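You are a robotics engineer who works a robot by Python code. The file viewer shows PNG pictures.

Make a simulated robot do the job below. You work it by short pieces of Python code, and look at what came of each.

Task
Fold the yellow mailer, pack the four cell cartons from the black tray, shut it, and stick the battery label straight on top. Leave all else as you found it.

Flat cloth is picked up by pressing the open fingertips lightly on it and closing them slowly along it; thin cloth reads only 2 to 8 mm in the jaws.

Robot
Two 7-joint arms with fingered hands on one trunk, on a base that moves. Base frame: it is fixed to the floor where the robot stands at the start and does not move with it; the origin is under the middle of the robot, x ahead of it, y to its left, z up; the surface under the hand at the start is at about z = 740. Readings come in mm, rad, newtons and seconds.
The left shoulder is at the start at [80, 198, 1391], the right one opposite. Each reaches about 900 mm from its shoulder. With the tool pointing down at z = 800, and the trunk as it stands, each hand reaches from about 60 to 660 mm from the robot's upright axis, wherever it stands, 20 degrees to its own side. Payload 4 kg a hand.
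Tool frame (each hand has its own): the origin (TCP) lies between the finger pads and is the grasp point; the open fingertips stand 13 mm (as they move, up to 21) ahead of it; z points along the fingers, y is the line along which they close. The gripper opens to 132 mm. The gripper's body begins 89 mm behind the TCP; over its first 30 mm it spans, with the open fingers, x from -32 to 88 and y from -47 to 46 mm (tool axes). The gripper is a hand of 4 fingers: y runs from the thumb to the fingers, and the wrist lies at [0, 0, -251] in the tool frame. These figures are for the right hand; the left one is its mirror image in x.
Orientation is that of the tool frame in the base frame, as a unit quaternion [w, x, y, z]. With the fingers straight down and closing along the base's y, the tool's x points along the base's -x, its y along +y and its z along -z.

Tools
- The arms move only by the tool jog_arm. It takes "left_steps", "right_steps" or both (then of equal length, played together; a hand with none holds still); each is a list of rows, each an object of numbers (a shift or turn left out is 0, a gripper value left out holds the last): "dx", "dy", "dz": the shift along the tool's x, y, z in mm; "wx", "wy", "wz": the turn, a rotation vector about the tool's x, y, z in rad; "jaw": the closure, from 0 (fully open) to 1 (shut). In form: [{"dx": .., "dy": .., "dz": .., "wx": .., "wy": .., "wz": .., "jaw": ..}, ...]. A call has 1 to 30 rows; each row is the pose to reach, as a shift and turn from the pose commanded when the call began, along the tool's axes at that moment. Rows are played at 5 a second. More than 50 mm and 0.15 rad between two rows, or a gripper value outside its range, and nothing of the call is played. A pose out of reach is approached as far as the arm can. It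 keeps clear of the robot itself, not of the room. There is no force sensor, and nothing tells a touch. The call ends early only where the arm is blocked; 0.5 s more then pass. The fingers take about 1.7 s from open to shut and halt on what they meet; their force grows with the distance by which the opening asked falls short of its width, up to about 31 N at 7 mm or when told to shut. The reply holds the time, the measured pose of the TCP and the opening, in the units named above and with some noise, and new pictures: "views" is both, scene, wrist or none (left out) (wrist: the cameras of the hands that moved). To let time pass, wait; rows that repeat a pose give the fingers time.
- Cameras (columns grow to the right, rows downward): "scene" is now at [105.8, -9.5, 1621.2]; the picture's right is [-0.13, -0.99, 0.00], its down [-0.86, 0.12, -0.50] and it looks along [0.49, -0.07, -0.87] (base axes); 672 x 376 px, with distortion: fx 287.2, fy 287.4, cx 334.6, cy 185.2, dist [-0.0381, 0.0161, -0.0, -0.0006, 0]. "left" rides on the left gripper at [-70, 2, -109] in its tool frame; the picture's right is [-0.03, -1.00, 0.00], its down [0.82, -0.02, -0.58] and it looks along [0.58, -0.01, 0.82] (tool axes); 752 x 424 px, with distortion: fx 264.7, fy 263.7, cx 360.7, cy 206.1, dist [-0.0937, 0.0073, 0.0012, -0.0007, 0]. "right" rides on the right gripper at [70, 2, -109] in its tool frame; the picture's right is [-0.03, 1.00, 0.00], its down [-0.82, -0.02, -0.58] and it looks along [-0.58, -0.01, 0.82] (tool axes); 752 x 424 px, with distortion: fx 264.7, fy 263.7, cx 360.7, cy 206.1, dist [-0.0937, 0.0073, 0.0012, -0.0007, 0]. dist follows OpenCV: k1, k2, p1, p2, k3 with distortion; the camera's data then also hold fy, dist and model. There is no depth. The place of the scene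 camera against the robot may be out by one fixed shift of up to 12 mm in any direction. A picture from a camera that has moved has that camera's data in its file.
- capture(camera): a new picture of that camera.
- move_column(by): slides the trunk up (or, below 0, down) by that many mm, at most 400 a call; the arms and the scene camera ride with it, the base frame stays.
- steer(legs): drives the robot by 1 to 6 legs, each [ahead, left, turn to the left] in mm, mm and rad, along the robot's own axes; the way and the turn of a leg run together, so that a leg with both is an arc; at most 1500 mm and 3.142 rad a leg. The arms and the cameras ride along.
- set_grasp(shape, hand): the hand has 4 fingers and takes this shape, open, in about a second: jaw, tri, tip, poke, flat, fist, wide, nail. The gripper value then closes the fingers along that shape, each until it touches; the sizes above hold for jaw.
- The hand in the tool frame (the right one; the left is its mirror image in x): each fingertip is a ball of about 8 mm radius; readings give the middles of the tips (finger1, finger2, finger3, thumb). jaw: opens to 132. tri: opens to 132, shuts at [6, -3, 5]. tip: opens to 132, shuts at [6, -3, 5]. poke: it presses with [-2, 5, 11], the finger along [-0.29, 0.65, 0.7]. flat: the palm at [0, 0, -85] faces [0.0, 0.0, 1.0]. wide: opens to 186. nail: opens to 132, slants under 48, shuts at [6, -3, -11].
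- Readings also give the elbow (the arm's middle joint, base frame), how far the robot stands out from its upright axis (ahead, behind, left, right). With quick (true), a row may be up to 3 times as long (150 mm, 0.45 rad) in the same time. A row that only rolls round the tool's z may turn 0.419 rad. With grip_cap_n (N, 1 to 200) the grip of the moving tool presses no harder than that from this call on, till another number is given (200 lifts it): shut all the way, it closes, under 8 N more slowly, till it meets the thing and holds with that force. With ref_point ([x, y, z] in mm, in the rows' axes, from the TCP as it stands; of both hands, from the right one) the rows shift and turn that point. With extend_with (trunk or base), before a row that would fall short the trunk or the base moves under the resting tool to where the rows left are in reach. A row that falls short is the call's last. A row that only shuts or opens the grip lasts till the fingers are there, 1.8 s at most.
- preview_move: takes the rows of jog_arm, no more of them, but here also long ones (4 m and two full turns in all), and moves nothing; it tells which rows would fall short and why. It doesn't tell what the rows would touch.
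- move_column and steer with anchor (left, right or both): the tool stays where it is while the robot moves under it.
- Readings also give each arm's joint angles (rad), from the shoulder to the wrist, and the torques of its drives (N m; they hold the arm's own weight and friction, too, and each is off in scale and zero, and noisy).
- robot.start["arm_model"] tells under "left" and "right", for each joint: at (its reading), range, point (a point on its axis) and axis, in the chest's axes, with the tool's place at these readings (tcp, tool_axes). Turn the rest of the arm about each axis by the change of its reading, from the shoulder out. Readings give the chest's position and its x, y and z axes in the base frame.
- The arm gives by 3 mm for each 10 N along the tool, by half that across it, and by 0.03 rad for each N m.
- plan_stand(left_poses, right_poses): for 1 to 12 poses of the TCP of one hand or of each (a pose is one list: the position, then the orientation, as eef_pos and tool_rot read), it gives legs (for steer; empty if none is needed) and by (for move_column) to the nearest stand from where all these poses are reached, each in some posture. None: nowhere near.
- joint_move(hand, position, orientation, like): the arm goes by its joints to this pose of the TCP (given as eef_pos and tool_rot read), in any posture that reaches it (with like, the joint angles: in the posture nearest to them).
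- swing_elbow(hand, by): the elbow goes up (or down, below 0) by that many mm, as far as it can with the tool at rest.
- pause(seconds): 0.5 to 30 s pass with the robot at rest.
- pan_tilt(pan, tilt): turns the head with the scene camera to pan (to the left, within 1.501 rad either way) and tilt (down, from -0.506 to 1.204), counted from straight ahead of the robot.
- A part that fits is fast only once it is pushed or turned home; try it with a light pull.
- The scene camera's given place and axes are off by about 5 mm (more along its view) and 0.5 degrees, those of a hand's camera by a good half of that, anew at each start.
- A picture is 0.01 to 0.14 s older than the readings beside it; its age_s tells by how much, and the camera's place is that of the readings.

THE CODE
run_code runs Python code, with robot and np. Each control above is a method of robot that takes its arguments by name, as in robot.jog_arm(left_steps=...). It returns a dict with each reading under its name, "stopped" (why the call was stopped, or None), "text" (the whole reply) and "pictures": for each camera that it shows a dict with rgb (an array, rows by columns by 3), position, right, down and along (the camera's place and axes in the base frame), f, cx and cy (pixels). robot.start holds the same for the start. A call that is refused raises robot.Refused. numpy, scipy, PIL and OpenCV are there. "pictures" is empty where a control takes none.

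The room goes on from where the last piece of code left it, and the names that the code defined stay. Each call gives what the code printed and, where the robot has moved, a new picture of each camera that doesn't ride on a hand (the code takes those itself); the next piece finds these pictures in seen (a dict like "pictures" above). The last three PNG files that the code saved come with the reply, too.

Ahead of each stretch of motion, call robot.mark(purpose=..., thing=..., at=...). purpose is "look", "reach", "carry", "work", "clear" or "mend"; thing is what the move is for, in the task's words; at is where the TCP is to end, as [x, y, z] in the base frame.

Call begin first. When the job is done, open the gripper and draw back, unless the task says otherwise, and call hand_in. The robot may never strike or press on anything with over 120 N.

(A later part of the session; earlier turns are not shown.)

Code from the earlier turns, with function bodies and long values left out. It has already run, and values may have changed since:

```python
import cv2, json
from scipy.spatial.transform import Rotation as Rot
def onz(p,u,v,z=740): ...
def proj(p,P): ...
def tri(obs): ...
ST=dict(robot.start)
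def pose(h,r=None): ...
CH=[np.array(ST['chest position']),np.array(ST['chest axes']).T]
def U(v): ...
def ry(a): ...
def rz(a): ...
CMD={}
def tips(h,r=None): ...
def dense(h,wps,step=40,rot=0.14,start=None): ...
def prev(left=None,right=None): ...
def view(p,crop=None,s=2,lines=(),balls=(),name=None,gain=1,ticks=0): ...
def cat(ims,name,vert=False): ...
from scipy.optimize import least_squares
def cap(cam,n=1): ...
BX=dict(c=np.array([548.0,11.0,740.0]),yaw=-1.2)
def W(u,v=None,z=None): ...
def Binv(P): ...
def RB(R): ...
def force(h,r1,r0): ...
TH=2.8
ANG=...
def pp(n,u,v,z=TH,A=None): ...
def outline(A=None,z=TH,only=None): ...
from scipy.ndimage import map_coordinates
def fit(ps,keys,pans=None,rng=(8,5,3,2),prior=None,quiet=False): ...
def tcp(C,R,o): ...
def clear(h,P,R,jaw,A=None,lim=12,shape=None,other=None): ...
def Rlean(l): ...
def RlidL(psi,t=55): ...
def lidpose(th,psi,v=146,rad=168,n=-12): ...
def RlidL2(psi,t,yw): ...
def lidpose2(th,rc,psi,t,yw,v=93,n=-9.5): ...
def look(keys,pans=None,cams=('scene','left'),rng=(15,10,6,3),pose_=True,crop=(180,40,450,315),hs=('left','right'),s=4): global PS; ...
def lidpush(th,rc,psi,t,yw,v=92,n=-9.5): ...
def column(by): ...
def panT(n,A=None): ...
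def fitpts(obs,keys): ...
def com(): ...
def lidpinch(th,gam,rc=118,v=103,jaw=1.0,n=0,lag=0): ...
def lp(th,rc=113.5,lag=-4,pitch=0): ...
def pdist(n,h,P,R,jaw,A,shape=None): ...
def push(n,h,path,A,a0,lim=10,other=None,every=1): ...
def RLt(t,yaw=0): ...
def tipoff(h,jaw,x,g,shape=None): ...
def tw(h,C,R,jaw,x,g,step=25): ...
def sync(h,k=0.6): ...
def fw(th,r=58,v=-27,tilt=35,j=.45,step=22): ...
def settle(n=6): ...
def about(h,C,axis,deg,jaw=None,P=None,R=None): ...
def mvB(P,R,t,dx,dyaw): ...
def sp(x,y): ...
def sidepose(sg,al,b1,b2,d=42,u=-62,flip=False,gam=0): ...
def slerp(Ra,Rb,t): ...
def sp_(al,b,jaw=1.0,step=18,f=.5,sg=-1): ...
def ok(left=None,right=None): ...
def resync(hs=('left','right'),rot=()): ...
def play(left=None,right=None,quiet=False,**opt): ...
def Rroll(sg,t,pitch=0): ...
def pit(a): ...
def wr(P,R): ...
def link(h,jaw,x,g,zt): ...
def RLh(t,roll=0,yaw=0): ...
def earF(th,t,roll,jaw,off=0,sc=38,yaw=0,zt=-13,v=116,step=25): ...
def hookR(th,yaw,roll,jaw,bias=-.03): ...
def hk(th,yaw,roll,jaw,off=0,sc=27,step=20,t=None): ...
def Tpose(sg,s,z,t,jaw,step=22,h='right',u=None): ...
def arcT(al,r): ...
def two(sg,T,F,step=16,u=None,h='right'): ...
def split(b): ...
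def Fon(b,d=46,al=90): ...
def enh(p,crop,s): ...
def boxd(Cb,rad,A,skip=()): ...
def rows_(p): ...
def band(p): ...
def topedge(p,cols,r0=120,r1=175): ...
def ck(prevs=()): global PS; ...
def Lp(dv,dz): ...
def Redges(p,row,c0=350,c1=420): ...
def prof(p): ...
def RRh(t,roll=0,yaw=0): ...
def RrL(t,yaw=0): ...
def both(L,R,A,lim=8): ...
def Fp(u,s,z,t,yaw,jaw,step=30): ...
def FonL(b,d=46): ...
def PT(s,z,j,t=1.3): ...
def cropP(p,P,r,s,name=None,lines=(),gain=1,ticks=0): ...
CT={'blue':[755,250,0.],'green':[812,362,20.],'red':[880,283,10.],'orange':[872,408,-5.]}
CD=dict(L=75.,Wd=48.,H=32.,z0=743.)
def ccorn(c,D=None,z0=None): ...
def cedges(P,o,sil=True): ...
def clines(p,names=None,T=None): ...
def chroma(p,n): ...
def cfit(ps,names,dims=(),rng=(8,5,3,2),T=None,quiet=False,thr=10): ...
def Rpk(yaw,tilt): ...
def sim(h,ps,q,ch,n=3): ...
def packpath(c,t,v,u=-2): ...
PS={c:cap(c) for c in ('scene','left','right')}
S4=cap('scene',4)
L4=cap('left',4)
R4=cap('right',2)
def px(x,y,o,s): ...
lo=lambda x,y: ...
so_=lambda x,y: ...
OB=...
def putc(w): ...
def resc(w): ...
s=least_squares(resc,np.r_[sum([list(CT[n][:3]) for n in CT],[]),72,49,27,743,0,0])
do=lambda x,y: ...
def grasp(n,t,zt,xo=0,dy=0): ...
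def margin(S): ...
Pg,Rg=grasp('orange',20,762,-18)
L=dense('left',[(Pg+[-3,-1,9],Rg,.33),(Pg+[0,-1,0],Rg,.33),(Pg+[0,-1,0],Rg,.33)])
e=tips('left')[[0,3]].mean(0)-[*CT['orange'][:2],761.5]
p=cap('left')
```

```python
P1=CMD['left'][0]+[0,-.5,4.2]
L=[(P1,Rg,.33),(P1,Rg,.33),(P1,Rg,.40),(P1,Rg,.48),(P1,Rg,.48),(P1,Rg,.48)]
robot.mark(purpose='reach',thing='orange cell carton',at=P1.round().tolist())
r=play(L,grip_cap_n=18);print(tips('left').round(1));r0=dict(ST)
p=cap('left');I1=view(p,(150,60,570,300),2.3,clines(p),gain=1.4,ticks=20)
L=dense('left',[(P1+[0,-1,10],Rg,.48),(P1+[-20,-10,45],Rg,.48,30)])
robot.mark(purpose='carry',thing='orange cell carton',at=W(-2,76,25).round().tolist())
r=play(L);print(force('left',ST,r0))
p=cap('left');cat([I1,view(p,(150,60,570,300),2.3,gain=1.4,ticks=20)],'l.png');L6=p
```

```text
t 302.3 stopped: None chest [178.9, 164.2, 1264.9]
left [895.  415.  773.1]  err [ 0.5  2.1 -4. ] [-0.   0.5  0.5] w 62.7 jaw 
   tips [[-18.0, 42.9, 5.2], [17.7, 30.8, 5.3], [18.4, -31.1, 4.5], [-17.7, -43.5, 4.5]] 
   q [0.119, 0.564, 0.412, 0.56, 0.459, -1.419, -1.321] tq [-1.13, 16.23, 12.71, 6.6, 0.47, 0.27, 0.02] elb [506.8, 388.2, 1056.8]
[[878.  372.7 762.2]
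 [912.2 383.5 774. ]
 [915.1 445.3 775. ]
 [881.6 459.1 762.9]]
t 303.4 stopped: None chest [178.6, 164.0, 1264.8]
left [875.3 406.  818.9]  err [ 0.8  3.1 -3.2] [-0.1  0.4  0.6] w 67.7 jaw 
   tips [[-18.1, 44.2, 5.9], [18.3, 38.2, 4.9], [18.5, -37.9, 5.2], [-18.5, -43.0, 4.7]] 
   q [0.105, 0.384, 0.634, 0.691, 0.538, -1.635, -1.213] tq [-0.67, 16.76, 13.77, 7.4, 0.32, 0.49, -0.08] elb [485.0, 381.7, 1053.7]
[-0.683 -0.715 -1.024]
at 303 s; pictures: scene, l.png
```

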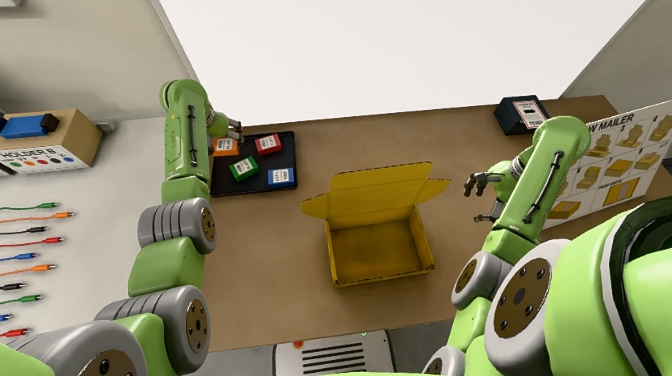

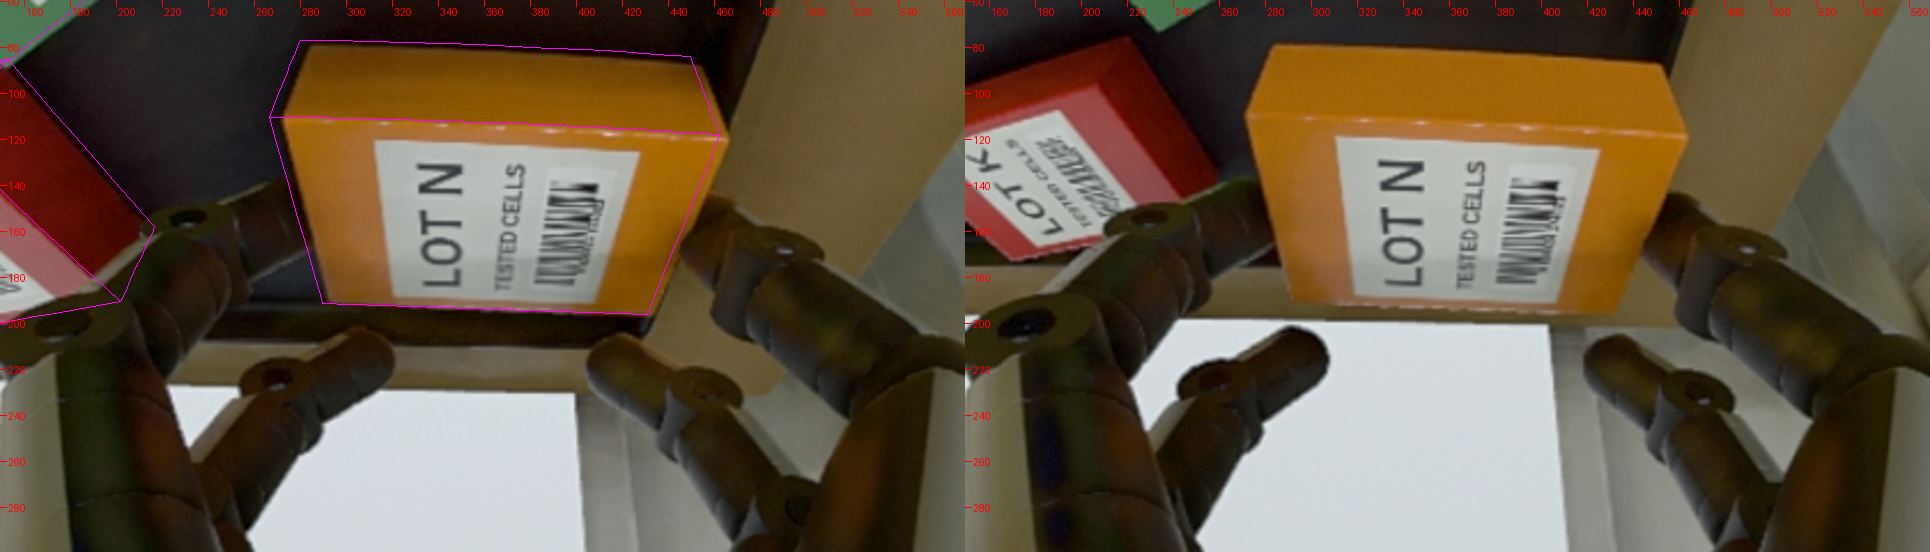

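```python
CB=np.array([(sx*CD['Wd']/2,sy*CD['L']/2,(sz-.5)*CD['H']) for sz in(0,1) for sx,sy in((-1,-1),(1,-1),(1,1),(-1,1))])
def cfit6(p,C,Rc,rng=(3,2,1.5),free=(0,1,2,3,4,5),skip=None,quiet=False,inner=True):
    """edge fit of one carton, 6 dof; returns centre, rotation"""
    a=cv2.GaussianBlur(np.sqrt(p['rgb'].astype(float)),(0,0),.7);o=np.array(p['position']);w=np.zeros(6);free=list(free)
    def P_(w): return CB@(Rot.from_rotvec(w[3:]/40).as_matrix()@Rc).T+C+w[:3]
    for rg in rng:
        P=P_(w);sc=p['f']/np.linalg.norm(P.mean(0)-o);A=[]
        for e in cedges(P,o,not inner):
            for t in np.linspace(.1,.9,max(3,int(np.linalg.norm(P[e[0]]-P[e[1]])/4))):
                X=P[e[0]]*(1-t)+P[e[1]]*t;uv,uv2=proj(p,np.array([X,X+U(P[e[1]]-P[e[0]])]))
                if not(8<uv[0]<744 and 8<uv[1]<416): continue
                d=U(uv2-uv);nn=np.array([d[1],-d[0]]);R_=max(1.5,rg*sc);s=np.arange(-R_-1,R_+1.01,.25);q=uv+s[:,None]*nn
                v=np.stack([map_coordinates(a[...,k],[q[:,1],q[:,0]],order=1,mode='nearest') for k in range(3)],1);g=np.linalg.norm(v[:-8]-v[8:],axis=1);k=g.argmax()
                if k in(0,len(g)-1) or g[k]<.7: continue
                A.append((e[0],e[1],t,*q[k+4],*nn))
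        A=np.array(A)
        def res(x):
            w[free]=x;P=P_(w);X=P[A[:,0].astype(int)]*(1-A[:,2:3])+P[A[:,1].astype(int)]*A[:,2:3];return np.r_[((proj(p,X)-A[:,3:5])*A[:,5:7]).sum(1),x*.15]
        s_=least_squares(res,w[free].copy(),loss='cauchy',f_scale=.8);w[free]=s_.x
    if not quiet: print('shift',w[:3].round(1),'turn',np.degrees(w[3:]/40).round(1),'n',len(A),'med',np.median(np.abs(s_.fun)).round(2))
    return C+w[:3],Rot.from_rotvec(w[3:]/40).as_matrix()@Rc
def c6lines(p,C,Rc):
    P=CB@Rc.T+C;return [P[list(e)] for e in cedges(P,np.array(p['position']),False)]
Pm,Rm=pose('left')
C0=np.array([*CT['orange'][:2],CD['z0']+CD['H']/2])+[0,.5,0]+(Pm-[895,415,773.1])
C1,Rc1=cfit6(L6,C0,rz(CT['orange'][2]))
HELD=(Rm.T@(C1-Pm),Rm.T@Rc1);print(HELD[0])
def place(u,v,dz,held=None,yaw=0):
    o,Ro=held or HELD;Rc=RB(rz(-90+yaw));R=Rc@Ro.T;return W(u,v,TH+CD['H']/2+dz)-R@o,R
def carry(P,R,v,j,via=None):
    Pp,Rp=place(-10,v,88);t=np.degrees(np.arccos(-R[2,2]));dv=Pp-W(-10,v,115)
    return dense('left',(via or [])+[([650,305,828],Rpk(-62,t*.8),j,45),([545,268,842],Rpk(-86,t*.8),j,38),(W(-8,200,116)+dv*[0,0,1],Rp,j,38),(Pp,Rp,j,38)])
L=carry(Pm,Rm,74,.48,[([790,365,828],Rpk(-18,18),.48,45)])
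S=sim('left',L,ST['left_joint angles'],CH);print(len(L),margin(S),S[:,1].min(),S[:,2].max(),S[:,5].min(),S[:,7].max())
for l,s_ in zip(L,S): print(l[0].round(),s_[:4].round(2),clear('left',*l,ANG,22))
prev(L)
view(L6,(150,60,570,300),3,c6lines(L6,C1,Rc1),gain=1.4,name='l.png')
```

```text
shift [-0.6 -0.4  1.7] turn [-6.4 -3.8 -4. ] n 81 med 0.38
[-20.944   0.409  10.099]
19 -0.07468375194562099 -0.9665493992333853 1.1878567326264935 -2.4222676531404264 0.0013066998758048945
[846. 390. 824.] [0.09 0.24 0.73 0.79] []
[818. 378. 826.] [0.09 0.12 0.81 0.87] []
[790. 365. 828.] [0.08 0.01 0.89 0.95] []
[767. 355. 828.] [ 0.07 -0.08  0.93  1.02] []
[743. 345. 828.] [ 0.07 -0.16  0.96  1.07] []
[720. 335. 828.] [ 0.06 -0.23  1.    1.13] []
[697. 325. 828.] [ 0.06 -0.3   1.03  1.18] []
[673. 315. 828.] [ 0.04 -0.37  1.05  1.23] []
[650. 305. 828.] [ 0.03 -0.43  1.08  1.27] []
[615. 293. 833.] [ 0.   -0.55  1.12  1.36] []
[580. 280. 837.] [-0.03 -0.66  1.16  1.44] []
[545. 268. 842.] [-0.07 -0.77  1.19  1.53] []
[526. 250. 848.] [-0.16 -0.85  1.16  1.65] []
[506. 232. 854.] [-0.26 -0.91  1.13  1.77] []
[487. 213. 860.] [-0.38 -0.97  1.09  1.87] []
[487. 178. 859.] [-0.53 -0.91  1.11  1.81] []
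[487. 142. 859.] [-0.65 -0.84  1.13  1.72] []
[487. 106. 859.] [-0.76 -0.76  1.14  1.63] ['earFL:F-d(in) 19', 'spL:F-d(out) 21', 'inL:F-d(out) 22']
[487.  70. 859.] [-0.84 -0.66  1.15  1.53] []
every row is in reach
left fingertips at the last pose, as now bent (base frame): [[446.0, 80.0, 846.0], [454.0, 46.0, 857.0], [529.0, 54.0, 864.0], [532.0, 89.0, 855.0]]
at 303 s; pictures: scene, l.png
```

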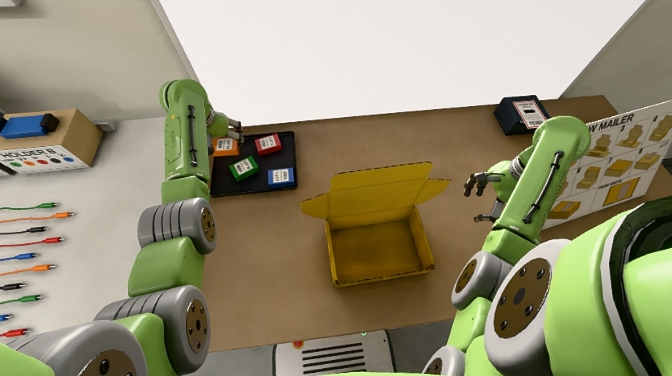

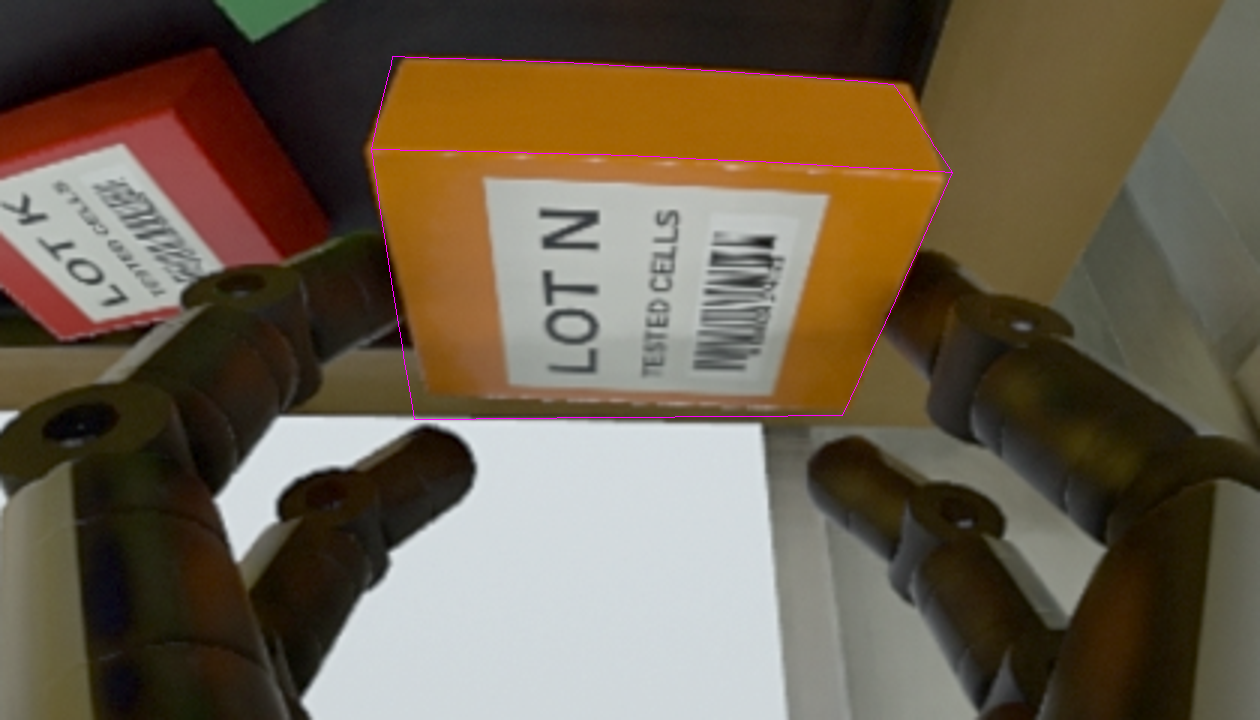

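```python
C1,Rc1=cfit6(L6,C0+[0,1,0],rz(CT['orange'][2]),rng=(1.2,1,.8))
HELD=(Rm.T@(C1-Pm),Rm.T@Rc1);print(HELD[0])
def carry(v,j,via=None):
    Pp,Rp=place(-9,v,88);t=np.degrees(np.arccos(-Rp[2,2]));z=Pp[2]
    tail=[(W(-5,150,z-740),Rpk(BX['yaw']-90,0),j,36)]
    if Binv(Pp)[1]<40: tail+=[(W(-9,70,z-740),Rp,j,40)]
    return dense('left',(via or [])+[([660,305,830],Rpk(-55,min(t,8)),j,45),([565,272,842],Rpk(-80,0),j,38),([512,222,z-4],Rpk(-89,-2),j,38)]+tail+[(Pp,Rp,j,38)])
L=carry(74,.48,[([790,365,828],Rpk(-18,16),.48,45)])
S=sim('left',L,ST['left_joint angles'],CH);print(len(L),margin(S),S[:,1].min(),S[:,2].max(),S[:,5].min(),S[:,7].max())
for l,s_ in zip(L,S): print(l[0].round(),s_[:4].round(2),clear('left',*l,ANG,22))
prev(L)
view(L6,(150,60,570,300),3,c6lines(L6,C1,Rc1),gain=1.4,name='l.png')
```

```text
shift [ 0.4 -1.1 -0.8] turn [-0.5 -0.1 -0.8] n 77 med 0.32
[-20.761   0.043  12.764]
19 0.11069417728031805 -0.8204459923308144 1.4152989089499668 -2.60783001110712 0.0009820567844928206
[846. 390. 824.] [0.09 0.26 0.73 0.78] []
[818. 378. 826.] [0.08 0.14 0.81 0.85] []
[790. 365. 828.] [0.07 0.04 0.88 0.92] []
[764. 353. 828.] [ 0.05 -0.05  0.94  0.97] []
[738. 341. 829.] [ 0.03 -0.13  0.99  1.02] []
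[712. 329. 829.] [ 0.01 -0.21  1.03  1.07] []
[686. 317. 830.] [-0.02 -0.28  1.07  1.12] []
[660. 305. 830.] [-0.06 -0.36  1.12  1.16] []
[636. 297. 833.] [-0.1  -0.44  1.16  1.21] []
[612. 288. 836.] [-0.15 -0.51  1.19  1.26] []
[589. 280. 839.] [-0.2  -0.59  1.23  1.3 ] []
[565. 272. 842.] [-0.27 -0.66  1.26  1.35] []
[538. 247. 850.] [-0.39 -0.75  1.32  1.38] []
[512. 222. 858.] [-0.51 -0.82  1.38  1.4 ] ['dustL:T+p(in) 6', 'dustL:body(in) 21']
[501. 193. 860.] [-0.6  -0.81  1.4   1.37] ['dustL:T+p(in) 2']
[491. 164. 862.] [-0.69 -0.79  1.42  1.34] ['dustL:T-p(in) 13']
[490. 133. 862.] [-0.7  -0.75  1.34  1.39] ['lid:T+p(in) 16', 'dustL:T-p(in) 15']
[489. 103. 862.] [-0.71 -0.71  1.27  1.43] ['lid:T+p(in) 17', 'dustL:T-p(in) 18']
[488.  72. 862.] [-0.73 -0.67  1.2   1.47] ['lid:T+p(in) 19']
every row is in reach
left fingertips at the last pose, as now bent (base frame): [[446.0, 83.0, 853.0], [454.0, 50.0, 866.0], [530.0, 54.0, 865.0], [533.0, 88.0, 853.0]]
at 303 s; pictures: scene, l.png
```

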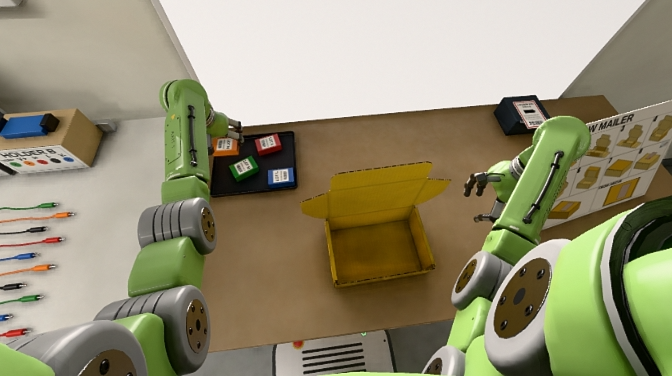

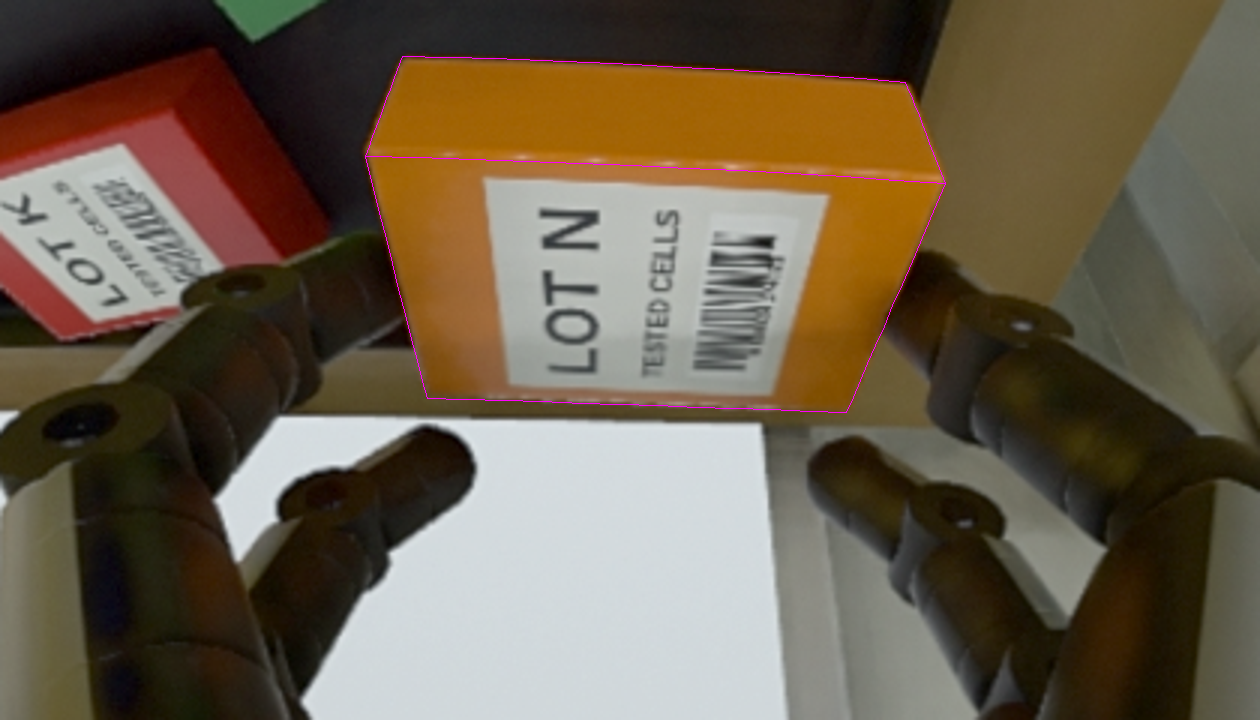

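```python
def carry(v,j,via=None,zt=866):
    Pp,Rp=place(-9,v,80);t=np.degrees(np.arccos(-Rp[2,2]))
    tail=[(W(-14,150,zt-740),Rpk(BX['yaw']-90,-1),j,40)]
    if Binv(Pp)[1]<40: tail+=[(W(-10,70,zt-742),Rp,j,42)]
    return dense('left',(via or [])+[([660,308,830],Rpk(-55,min(t,8)),j,45),([560,275,845],Rpk(-80,0),j,40),([494,228,zt-4],Rpk(-89,-5),j,42)]+tail+[(Pp,Rp,j,38)])
def cartclear(P,R,held=None):
    o,Ro=held or HELD;X=Binv((CB@Ro.T+o)@R.T+P);return X[:,1].min().round(),X[:,1].max().round(),X[:,2].min().round()
L=carry(72,.48,[([790,365,828],Rpk(-18,16),.48,45)])
S=sim('left',L,ST['left_joint angles'],CH);print(len(L),margin(S),S[:,1].min(),S[:,2].max(),S[:,5].min(),S[:,7].max())
for l,s_ in list(zip(L,S))[10:]: print(l[0].round(),s_[:4].round(2),clear('left',*l,ANG,22),cartclear(*l[:2]))
ok(L)
assert margin(S)>0.05 and all(not clear('left',*l,ANG,14) for l in L)
robot.mark(purpose='carry',thing='orange cell carton',at=W(-2,60,25).round().tolist())
r=play(L);settle()
PS={c:cap(c) for c in ('scene','left','right')};p=PS['left'];Pm,Rm=pose('left')
view(p,None,2.4,outline()+c6lines(p,Pm+Rm@HELD[0],Rm@HELD[1]),gain=1.3,name='l.png')
```

```text
19 0.04603646977046519 -0.9012235817790164 1.453803427754476 -2.650248375798845 0.0020196609102940697
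[585. 283. 841.] [-0.2  -0.61  1.24  1.32] [] (np.float64(252.0), np.float64(324.0), np.float64(68.0))
[560. 275. 845.] [-0.26 -0.69  1.28  1.37] [] (np.float64(248.0), np.float64(314.0), np.float64(72.0))
[527. 252. 854.] [-0.41 -0.8   1.35  1.41] [] (np.float64(229.0), np.float64(289.0), np.float64(80.0))
[494. 228. 862.] [-0.57 -0.9   1.43  1.42] ['dustL:T+p(in) 17'] (np.float64(208.0), np.float64(265.0), np.float64(89.0))
[488. 196. 864.] [-0.65 -0.87  1.45  1.38] ['dustL:T+p(in) 15'] (np.float64(175.0), np.float64(232.0), np.float64(91.0))
[482. 163. 866.] [-0.72 -0.83  1.45  1.33] ['dustL:T-p(in) 22'] (np.float64(142.0), np.float64(200.0), np.float64(93.0))
[484. 132. 862.] [-0.72 -0.77  1.36  1.39] ['dustL:T-p(in) 21'] (np.float64(110.0), np.float64(166.0), np.float64(89.0))
[486. 101. 858.] [-0.73 -0.71  1.26  1.43] ['lid:T+p(in) 21', 'dustL:T-p(in) 21'] (np.float64(79.0), np.float64(132.0), np.float64(86.0))
[488.  70. 854.] [-0.73 -0.66  1.17  1.47] ['lid:T+p(in) 19'] (np.float64(47.0), np.float64(97.0), np.float64(83.0))
every row is in reach
left fingertips at the last pose, as now bent (base frame): [[446.0, 81.0, 845.0], [454.0, 48.0, 858.0], [530.0, 52.0, 857.0], [533.0, 86.0, 845.0]]
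Traceback (most recent call last):
  File "code241", line 12, in <module>
    assert margin(S)>0.05 and all(not clear('left',*l,ANG,14) for l in L)
           ^^^^^^^^^^^^^^^^^^^^^^^^^^^^^^^^^^^^^^^^^^^^^^^^^^^^^^^^^^^^^^
AssertionError
at 303 s; pictures: scene
```

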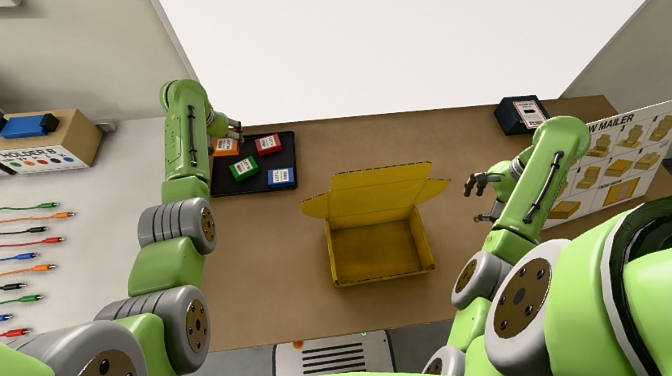

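```python
def carry(v,j,via=None,zt=866):
    Pp,Rp=place(-9,v,80);t=np.degrees(np.arccos(-Rp[2,2]))
    tail=[(W(-16,150,zt-740),ry(3)@Rpk(BX['yaw']-90,-1),j,40)]
    if Binv(Pp)[1]<40: tail+=[(W(-10,70,zt-742),Rp,j,42)]
    return dense('left',(via or [])+[([660,308,830],Rpk(-55,min(t,8)),j,45),([556,272,845],ry(3)@Rpk(-80,0),j,40),([488,226,zt-4],ry(6)@Rpk(-89,-4),j,42)]+tail+[(Pp,Rp,j,38)])
L=carry(72,.48,[([790,365,828],Rpk(-18,16),.48,45)])
S=sim('left',L,ST['left_joint angles'],CH);print(len(L),margin(S),S[:,1].min(),S[:,2].max(),S[:,5].min(),S[:,7].max())
for l,s_ in list(zip(L,S))[10:]: print(l[0].round(),s_[:4].round(2),clear('left',*l,ANG,22),np.array(cartclear(*l[:2])))
ok(L)
assert margin(S)>0.05 and all(not clear('left',*l,ANG,12) for l in L)
robot.mark(purpose='carry',thing='orange cell carton',at=W(-2,60,25).round().tolist())
r=play(L);settle()
PS={c:cap(c) for c in ('scene','left','right')};p=PS['left'];Pm,Rm=pose('left')
view(p,None,2.4,outline()+c6lines(p,Pm+Rm@HELD[0],Rm@HELD[1]),gain=1.3,name='l.png')
```

```text
19 0.024451857253799114 -0.909644553307491 1.5467240692248025 -2.7247861400333466 0.001338497655554704
[582. 281. 841.] [-0.2  -0.6   1.28  1.26] [] [250. 322.  67.]
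[556. 272. 845.] [-0.26 -0.69  1.33  1.28] [] [245. 311.  70.]
[522. 249. 854.] [-0.39 -0.8   1.44  1.28] [] [226. 286.  78.]
[488. 226. 862.] [-0.52 -0.91  1.55  1.26] ['dustL:T+p(in) 17'] [206. 263.  85.]
[484. 195. 864.] [-0.61 -0.87  1.53  1.26] ['dustL:T+p(in) 16'] [174. 231.  88.]
[480. 163. 866.] [-0.7  -0.83  1.51  1.25] ['dustL:T-p(in) 21'] [142. 200.  91.]
[482. 132. 862.] [-0.71 -0.76  1.39  1.34] ['lid:T+p(in) 22', 'dustL:T-p(in) 21'] [110. 166.  88.]
[485. 101. 858.] [-0.72 -0.71  1.28  1.41] ['lid:T+p(in) 20', 'dustL:T-p(in) 21'] [ 79. 132.  85.]
[488.  70. 854.] [-0.73 -0.67  1.18  1.46] ['lid:T+p(in) 19'] [47. 97. 83.]
every row is in reach
left fingertips at the last pose, as now bent (base frame): [[446.0, 81.0, 845.0], [454.0, 48.0, 858.0], [530.0, 52.0, 857.0], [533.0, 86.0, 845.0]]
Traceback (most recent call last):
  File "code242", line 10, in <module>
    assert margin(S)>0.05 and all(not clear('left',*l,ANG,12) for l in L)
           ^^^^^^^^^^^^^^^^^^^^^^^^^^^^^^^^^^^^^^^^^^^^^^^^^^^^^^^^^^^^^^
AssertionError
at 303 s; pictures: scene
```

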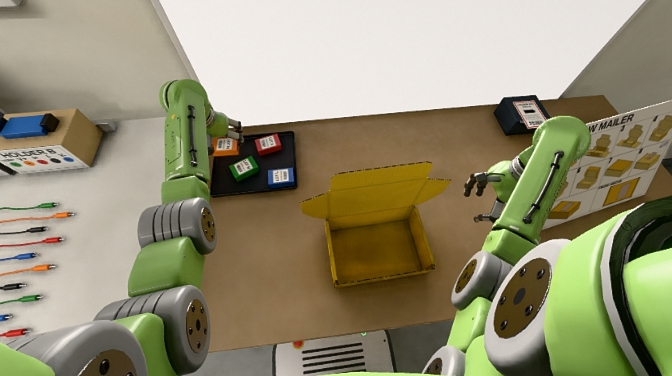

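```python
def carry(v,j,via=None,zt=866):
    Pp,Rp=place(-9,v,80);t=np.degrees(np.arccos(-Rp[2,2]))
    tail=[(W(-14,150,zt-740),Rpk(BX['yaw']-90,-1),j,38)]
    if Binv(Pp)[1]<40: tail+=[(W(-10,70,zt-742),Rp,j,42)]
    return dense('left',(via or [])+[([660,308,830],Rpk(-55,min(t,8)),j,45),([560,275,845],Rpk(-80,0),j,38),([494,228,zt-4],Rpk(-89,-5),j,30)]+tail+[(Pp,Rp,j,38)])
L=carry(72,.48,[([790,365,828],Rpk(-18,16),.48,45)])
ok(L)
robot.mark(purpose='carry',thing='orange cell carton',at=W(-2,60,25).round().tolist())
r=play(L);settle()
PS={c:cap(c) for c in ('scene','left','right')};p=PS['left'];Pm,Rm=pose('left')
view(p,None,2.4,outline()+c6lines(p,Pm+Rm@HELD[0],Rm@HELD[1]),gain=1.3,name='l.png')
```

```text
every row is in reach
left fingertips at the last pose, as now bent (base frame): [[446.0, 81.0, 845.0], [454.0, 48.0, 858.0], [530.0, 52.0, 857.0], [533.0, 86.0, 845.0]]
t 308.6 stopped: None chest [177.5, 163.6, 1265.3]
left [491.1  69.9 854.4]  err [ 3.  -0.3  0.2] [0.  0.4 0.5] w 67.7 jaw 
   tips [[-18.1, 44.2, 5.9], [17.7, 38.5, 5.2], [18.5, -37.9, 5.2], [-18.5, -43.0, 4.7]] 
   q [-0.724, -0.695, 1.237, 1.412, 0.963, -2.107, -1.571] tq [-0.43, 5.16, 11.86, 7.71, 0.43, 0.46, -0.1] elb [264.8, 354.6, 1012.2]
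at 309 s; pictures: scene, l.png
```

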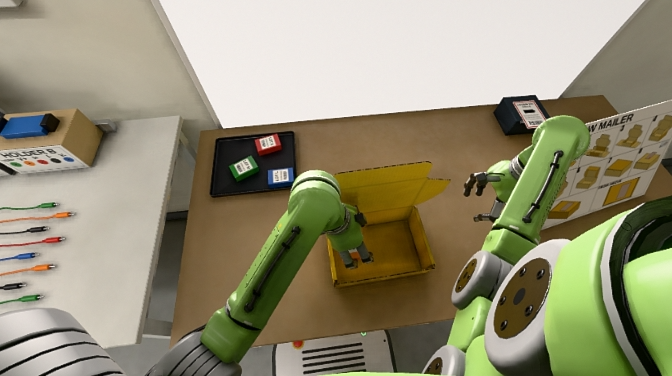

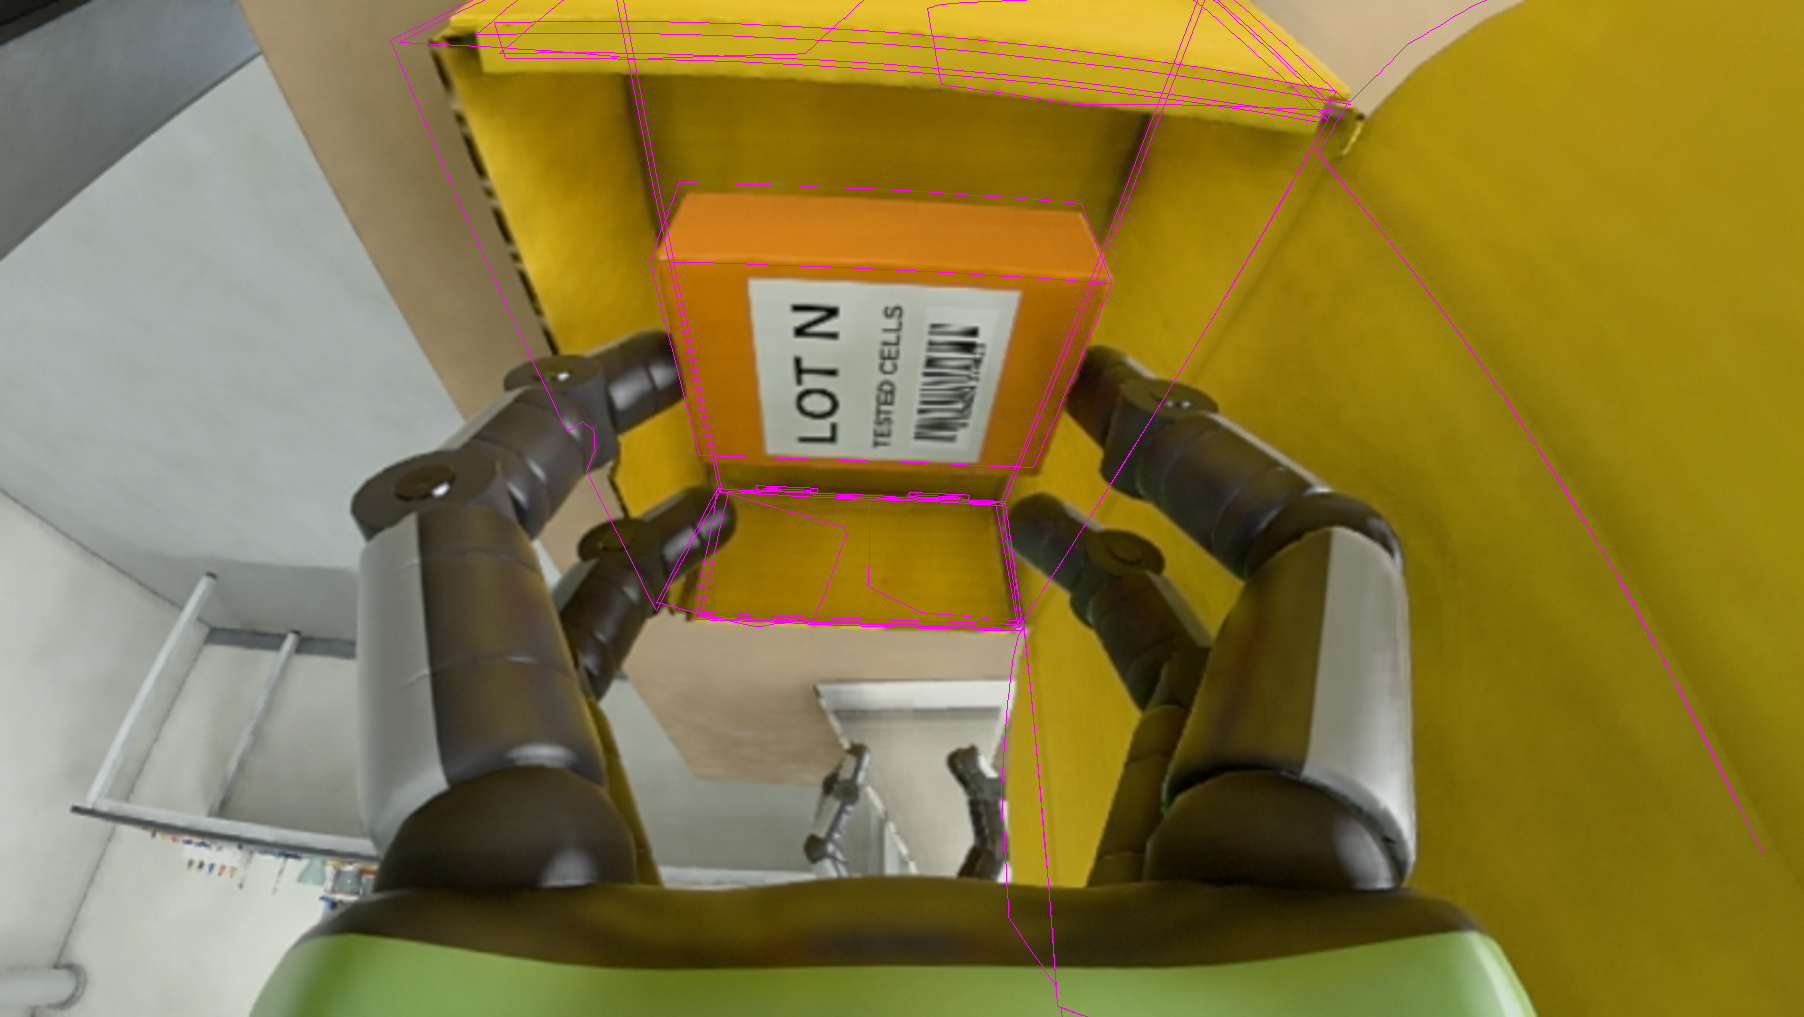

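```python
L7=p
d=lambda x,y:px(x,y,(0,0),2.4)
obs=[(p,d(483,71),('spL',-74,201,0)),(p,d(1318,133),('spL',74,201,0)),(p,d(477,31),('spL',-74,195,0)),(p,d(694,619),('spR',-74,-195,0)),(p,d(1022,631),('spR',74,-195,0)),
(p,d(431,42),('front',-150,117.7,0)),(p,d(668,612),('front',-150,-117.7,0)),(p,d(1364,116),('back',149.5,117.7,0))]
ANG.update(sideL=90,sideR=90,spL=90,spR=90,inL=90,inR=90,front=81,back=88)
old=dict(BX)
fitpts(obs,['x','y','yaw','front','back','z'])
print([(proj(p,W(pp(*m)))[0]-uv).round(1) for _,uv,m in obs])
BX['c'][2]=740
fitpts(obs,['x','y','yaw','front','back'])
print([(proj(p,W(pp(*m)))[0]-uv).round(1) for _,uv,m in obs])
C1,Rc1=cfit6(p,Pm+Rm@HELD[0],Rm@HELD[1],rng=(2,1.5,1,.8))
print(Binv(C1),Rot.from_matrix(RB(rz(-90)).T@Rc1).as_rotvec(degrees=True))
view(p,(150,0,600,290),4,outline(z=0,only=['spL','spR','front','back','inR'])+outline(only=['base'])+c6lines(p,C1,Rc1),gain=1.3,name='l.png')
```

```text
{'x': np.float64(495.4), 'y': np.float64(13.3), 'yaw': np.float64(0.6), 'front': np.float64(84.4), 'back': np.float64(85.0), 'z': np.float64(740.3)} 4.9
[array([ 2.3, -1.9]), array([-0.8, -0.6]), array([-0.2, -0.5]), array([0.6, 2. ]), array([-4.9,  1.8]), array([-0.5,  0.7]), array([1.8, 1.4]), array([-0.1,  0.3])]
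{'x': np.float64(495.3), 'y': np.float64(13.2), 'yaw': np.float64(0.6), 'front': np.float64(84.3), 'back': np.float64(84.8)} 5.1
[array([ 2.5, -2. ]), array([-1.3, -0.7]), array([ 0. , -0.5]), array([0.6, 1.8]), array([-5.1,  1.6]), array([-0.5,  0.7]), array([1.8, 1.2]), array([-0. ,  0.3])]
shift [ 0.9  0.  -0.4] turn [-0.7 -2.4  2. ] n 60 med 0.26
[-3.383 72.085 95.004] [ 2.003 -0.769  2.705]
at 309 s; pictures: l.png
```

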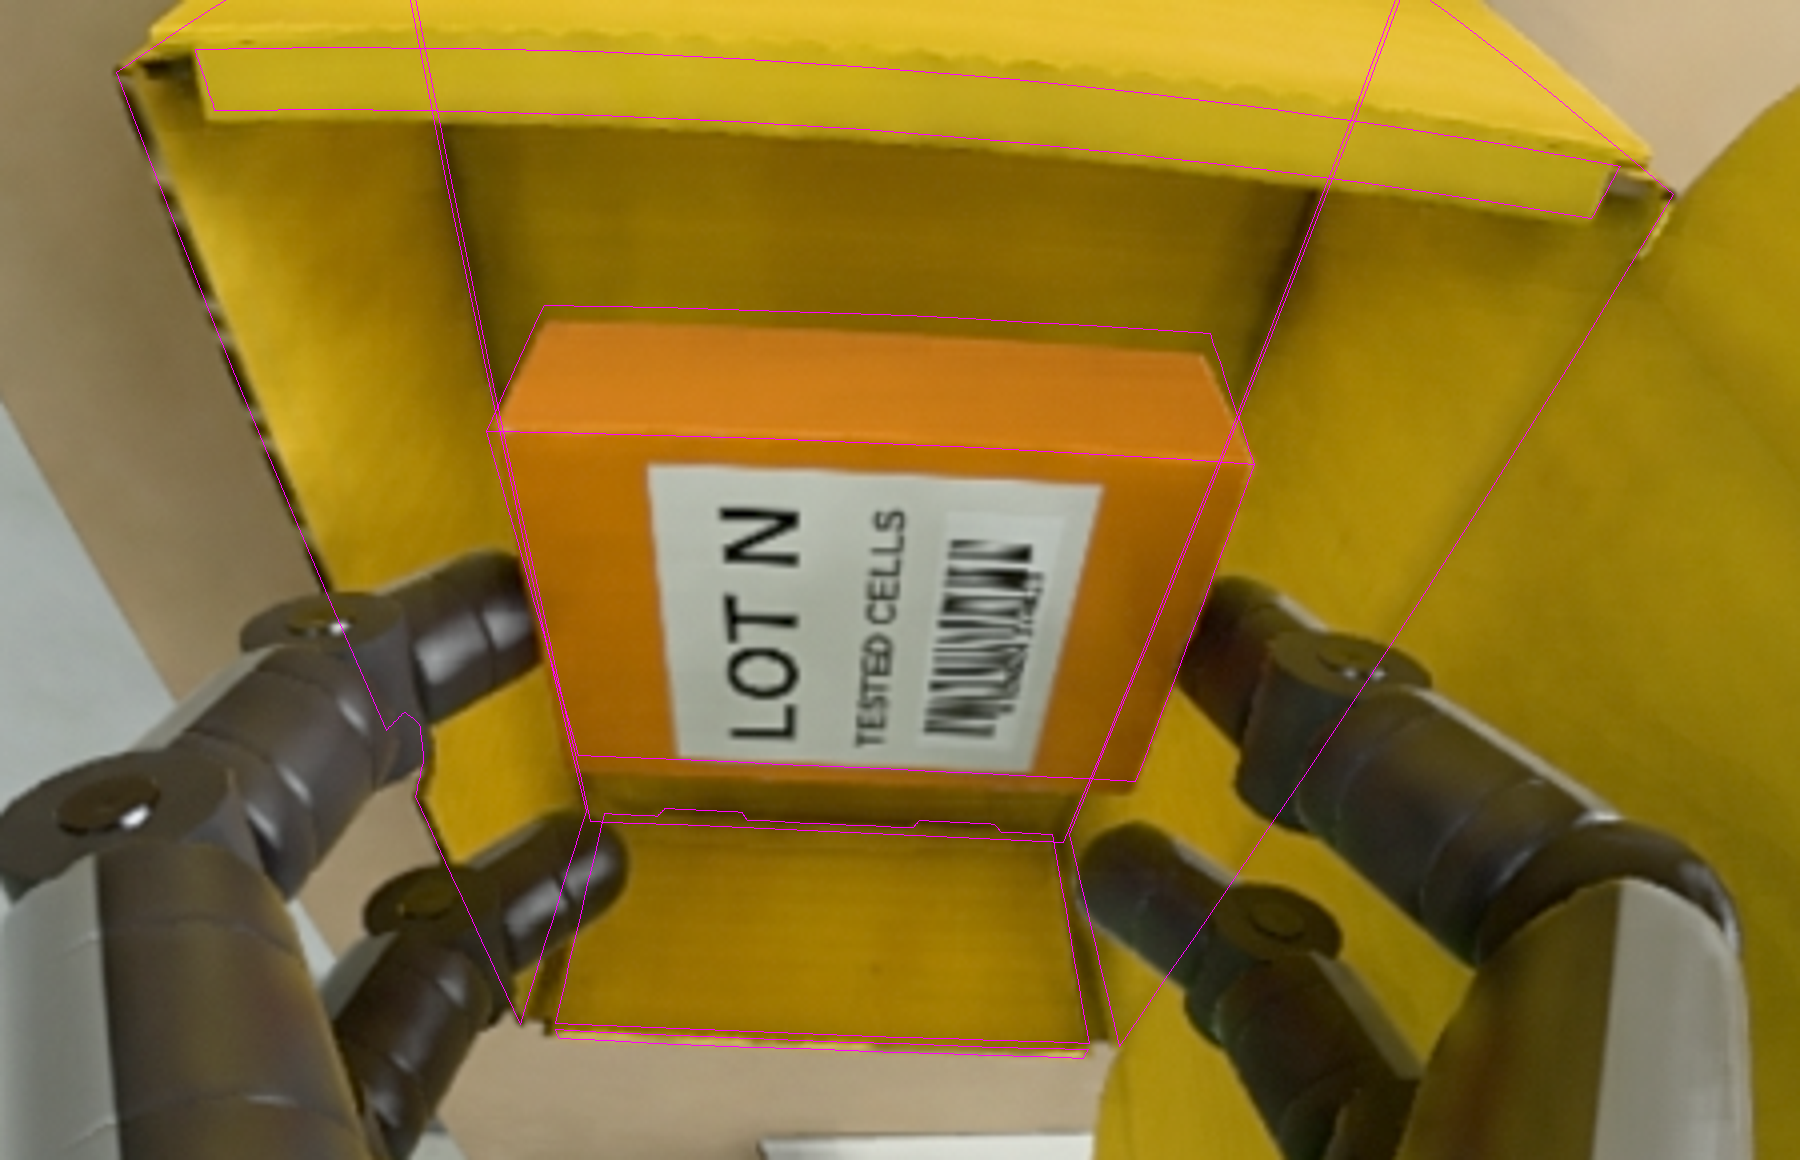

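```python
def cpnp(p,obs,C,Rc,pr=.05):
    def f(w): return CB@(Rot.from_rotvec(w[3:]/40).as_matrix()@Rc).T+C+w[:3]
    s=least_squares(lambda w:np.r_[np.concatenate([proj(p,f(w)[i:i+1])[0]-uv for i,uv in obs]),w*pr],np.zeros(6));w=s.x
    print('pnp',w[:3].round(1),np.degrees(w[3:]/40).round(1),np.abs(s.fun).max().round(1));return C+w[:3],Rot.from_rotvec(w[3:]/40).as_matrix()@Rc
d=lambda x,y:px(x,y,(150,0),4)
C1,Rc1=cpnp(p,[(0,d(545,322)),(3,d(1202,355)),(4,d(497,425)),(7,d(1255,465)),(5,d(583,772)),(6,d(1133,794))],C1,Rc1)
C1,Rc1=cfit6(p,C1,Rc1,rng=(.8,.8))
print(Binv(C1),Rot.from_matrix(RB(rz(-90)).T@Rc1).as_rotvec(degrees=True))
HELD=(Rm.T@(C1-Pm),Rm.T@Rc1);print(HELD[0])
Pp,Rp=place(-2,76.5,0);print(Binv(Pp),Rot.from_matrix(Rp@Rm.T).as_rotvec(degrees=True),np.degrees(np.arccos(-Rp[2,2])))
print(clear('left',Pp,Rp,.36,ANG,15))
view(p,(150,0,600,290),3,c6lines(p,C1,Rc1),gain=1.3,name='l.png')
```

```text
pnp [ 0.3 -1.7  0.3] [-4.1  1.1 -1.2] 2.0
shift [-0.5  0.2  0.5] turn [ 0.1  0.  -0.1] n 87 med 0.28
[-3.613 70.539 95.844] [ 0.695 -4.792  1.475]
[-19.155  -0.523  12.909]
[-2.155 61.234 32.542] [ 4.785  0.745 -1.475] 14.675383116197434
['base:F-d(in) 13', 'base:T-d(in) 12', 'front:F-m(in) 14', 'earBL:T-p(in) 10', 'spL:F-p(out) 13', 'spL:T-p(out) 12', 'inL:F-p(out) 12', 'inL:T-p(out) 11', 'table:T-d 15']
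at 309 s; pictures: l.png
```

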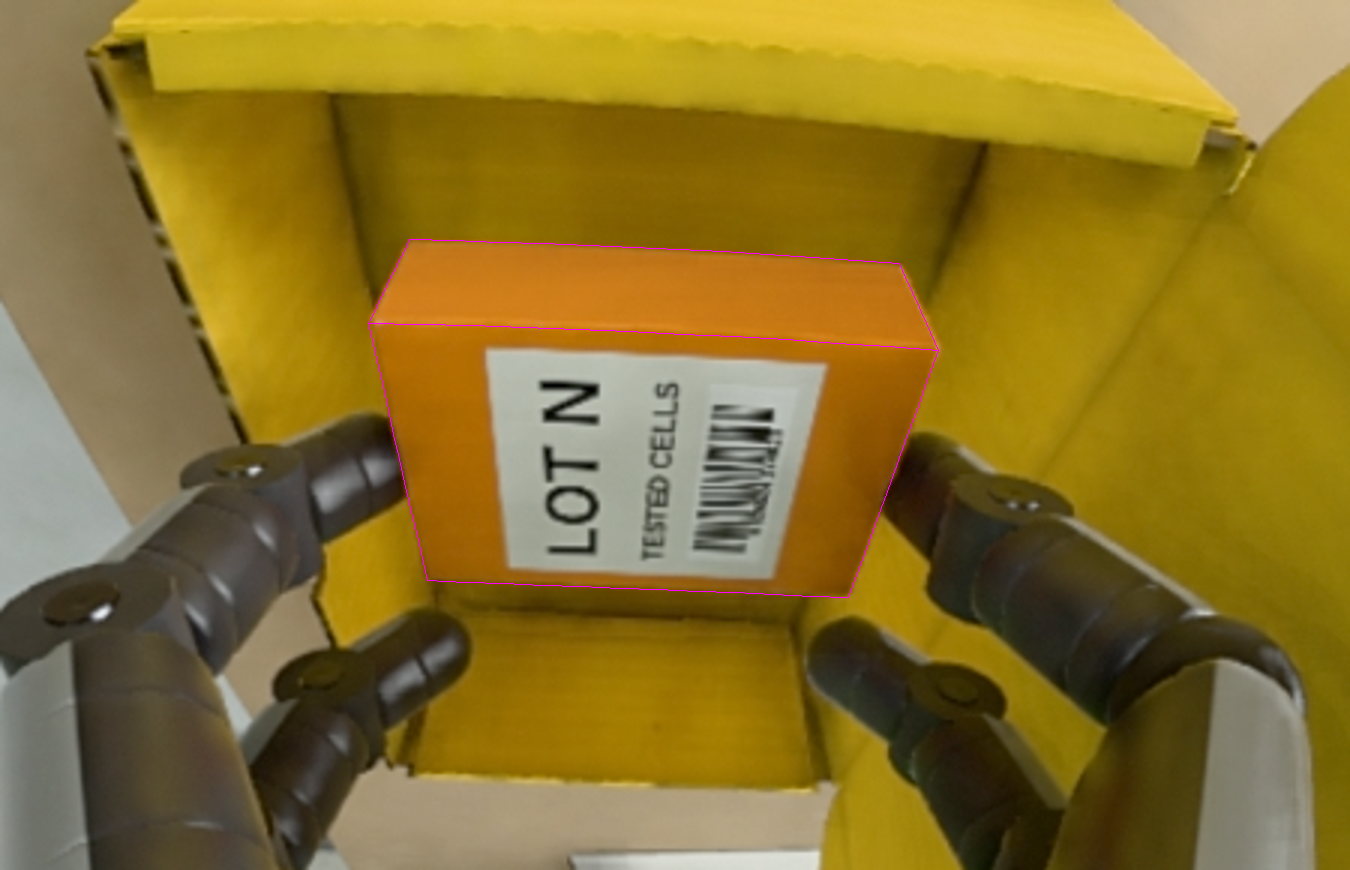

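```python
def comp(h,P,R,k=1.):
    Pm,Rm=pose(h);P0,R0=CMD[h];return P-k*(Pm-P0),Rot.from_rotvec(-k*Rot.from_matrix(Rm@R0.T).as_rotvec()).as_matrix()@R
def heldB(held=None):
    o,Ro=held or HELD;Pm,Rm=pose('left');return Binv(Pm+Rm@o).round(1),Rot.from_matrix(RB(rz(-90)).T@Rm@Ro).as_rotvec(degrees=True).round(1)
w=[(*comp('left',*place(-2,v,dz),.7),.48,st) for v,dz,st in ((76,14,34),(76.5,3,12),(76.5,-.5,12))]
L=dense('left',w);ok(L)
robot.mark(purpose='carry',thing='orange cell carton',at=L[-1][0].round().tolist())
r=play(L);settle();print(heldB())
p=cap('left');Pm,Rm=pose('left')
view(p,None,2.4,outline(z=0,only=['spL','spR','front','back','inR'])+outline(only=['base'])+c6lines(p,Pm+Rm@HELD[0],Rm@HELD[1]),gain=1.3,name='l.png')
```

```text
every row is in reach
left fingertips at the last pose, as now bent (base frame): [[448.0, 87.0, 764.0], [454.0, 53.0, 774.0], [531.0, 55.0, 773.0], [535.0, 90.0, 764.0]]
t 310.0 stopped: None chest [177.6, 163.5, 1265.3]
left [492.3  72.1 773. ]  err [ 1.9 -2.5  1.1] [-0.2  0.6  0.6] w 67.7 jaw 
   tips [[-18.1, 44.2, 5.9], [17.7, 38.5, 5.2], [18.5, -37.9, 5.2], [-18.5, -43.0, 4.7]] 
   q [-0.747, -0.576, 1.052, 1.295, 0.829, -1.944, -1.7] tq [-0.71, 5.37, 11.6, 7.79, 0.39, 0.35, 0.0] elb [272.5, 349.3, 992.7]
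(array([-2.4, 74.2, 15.6]), array([-0.3, -0.2,  0.3]))
at 310 s; pictures: scene, l.png
```

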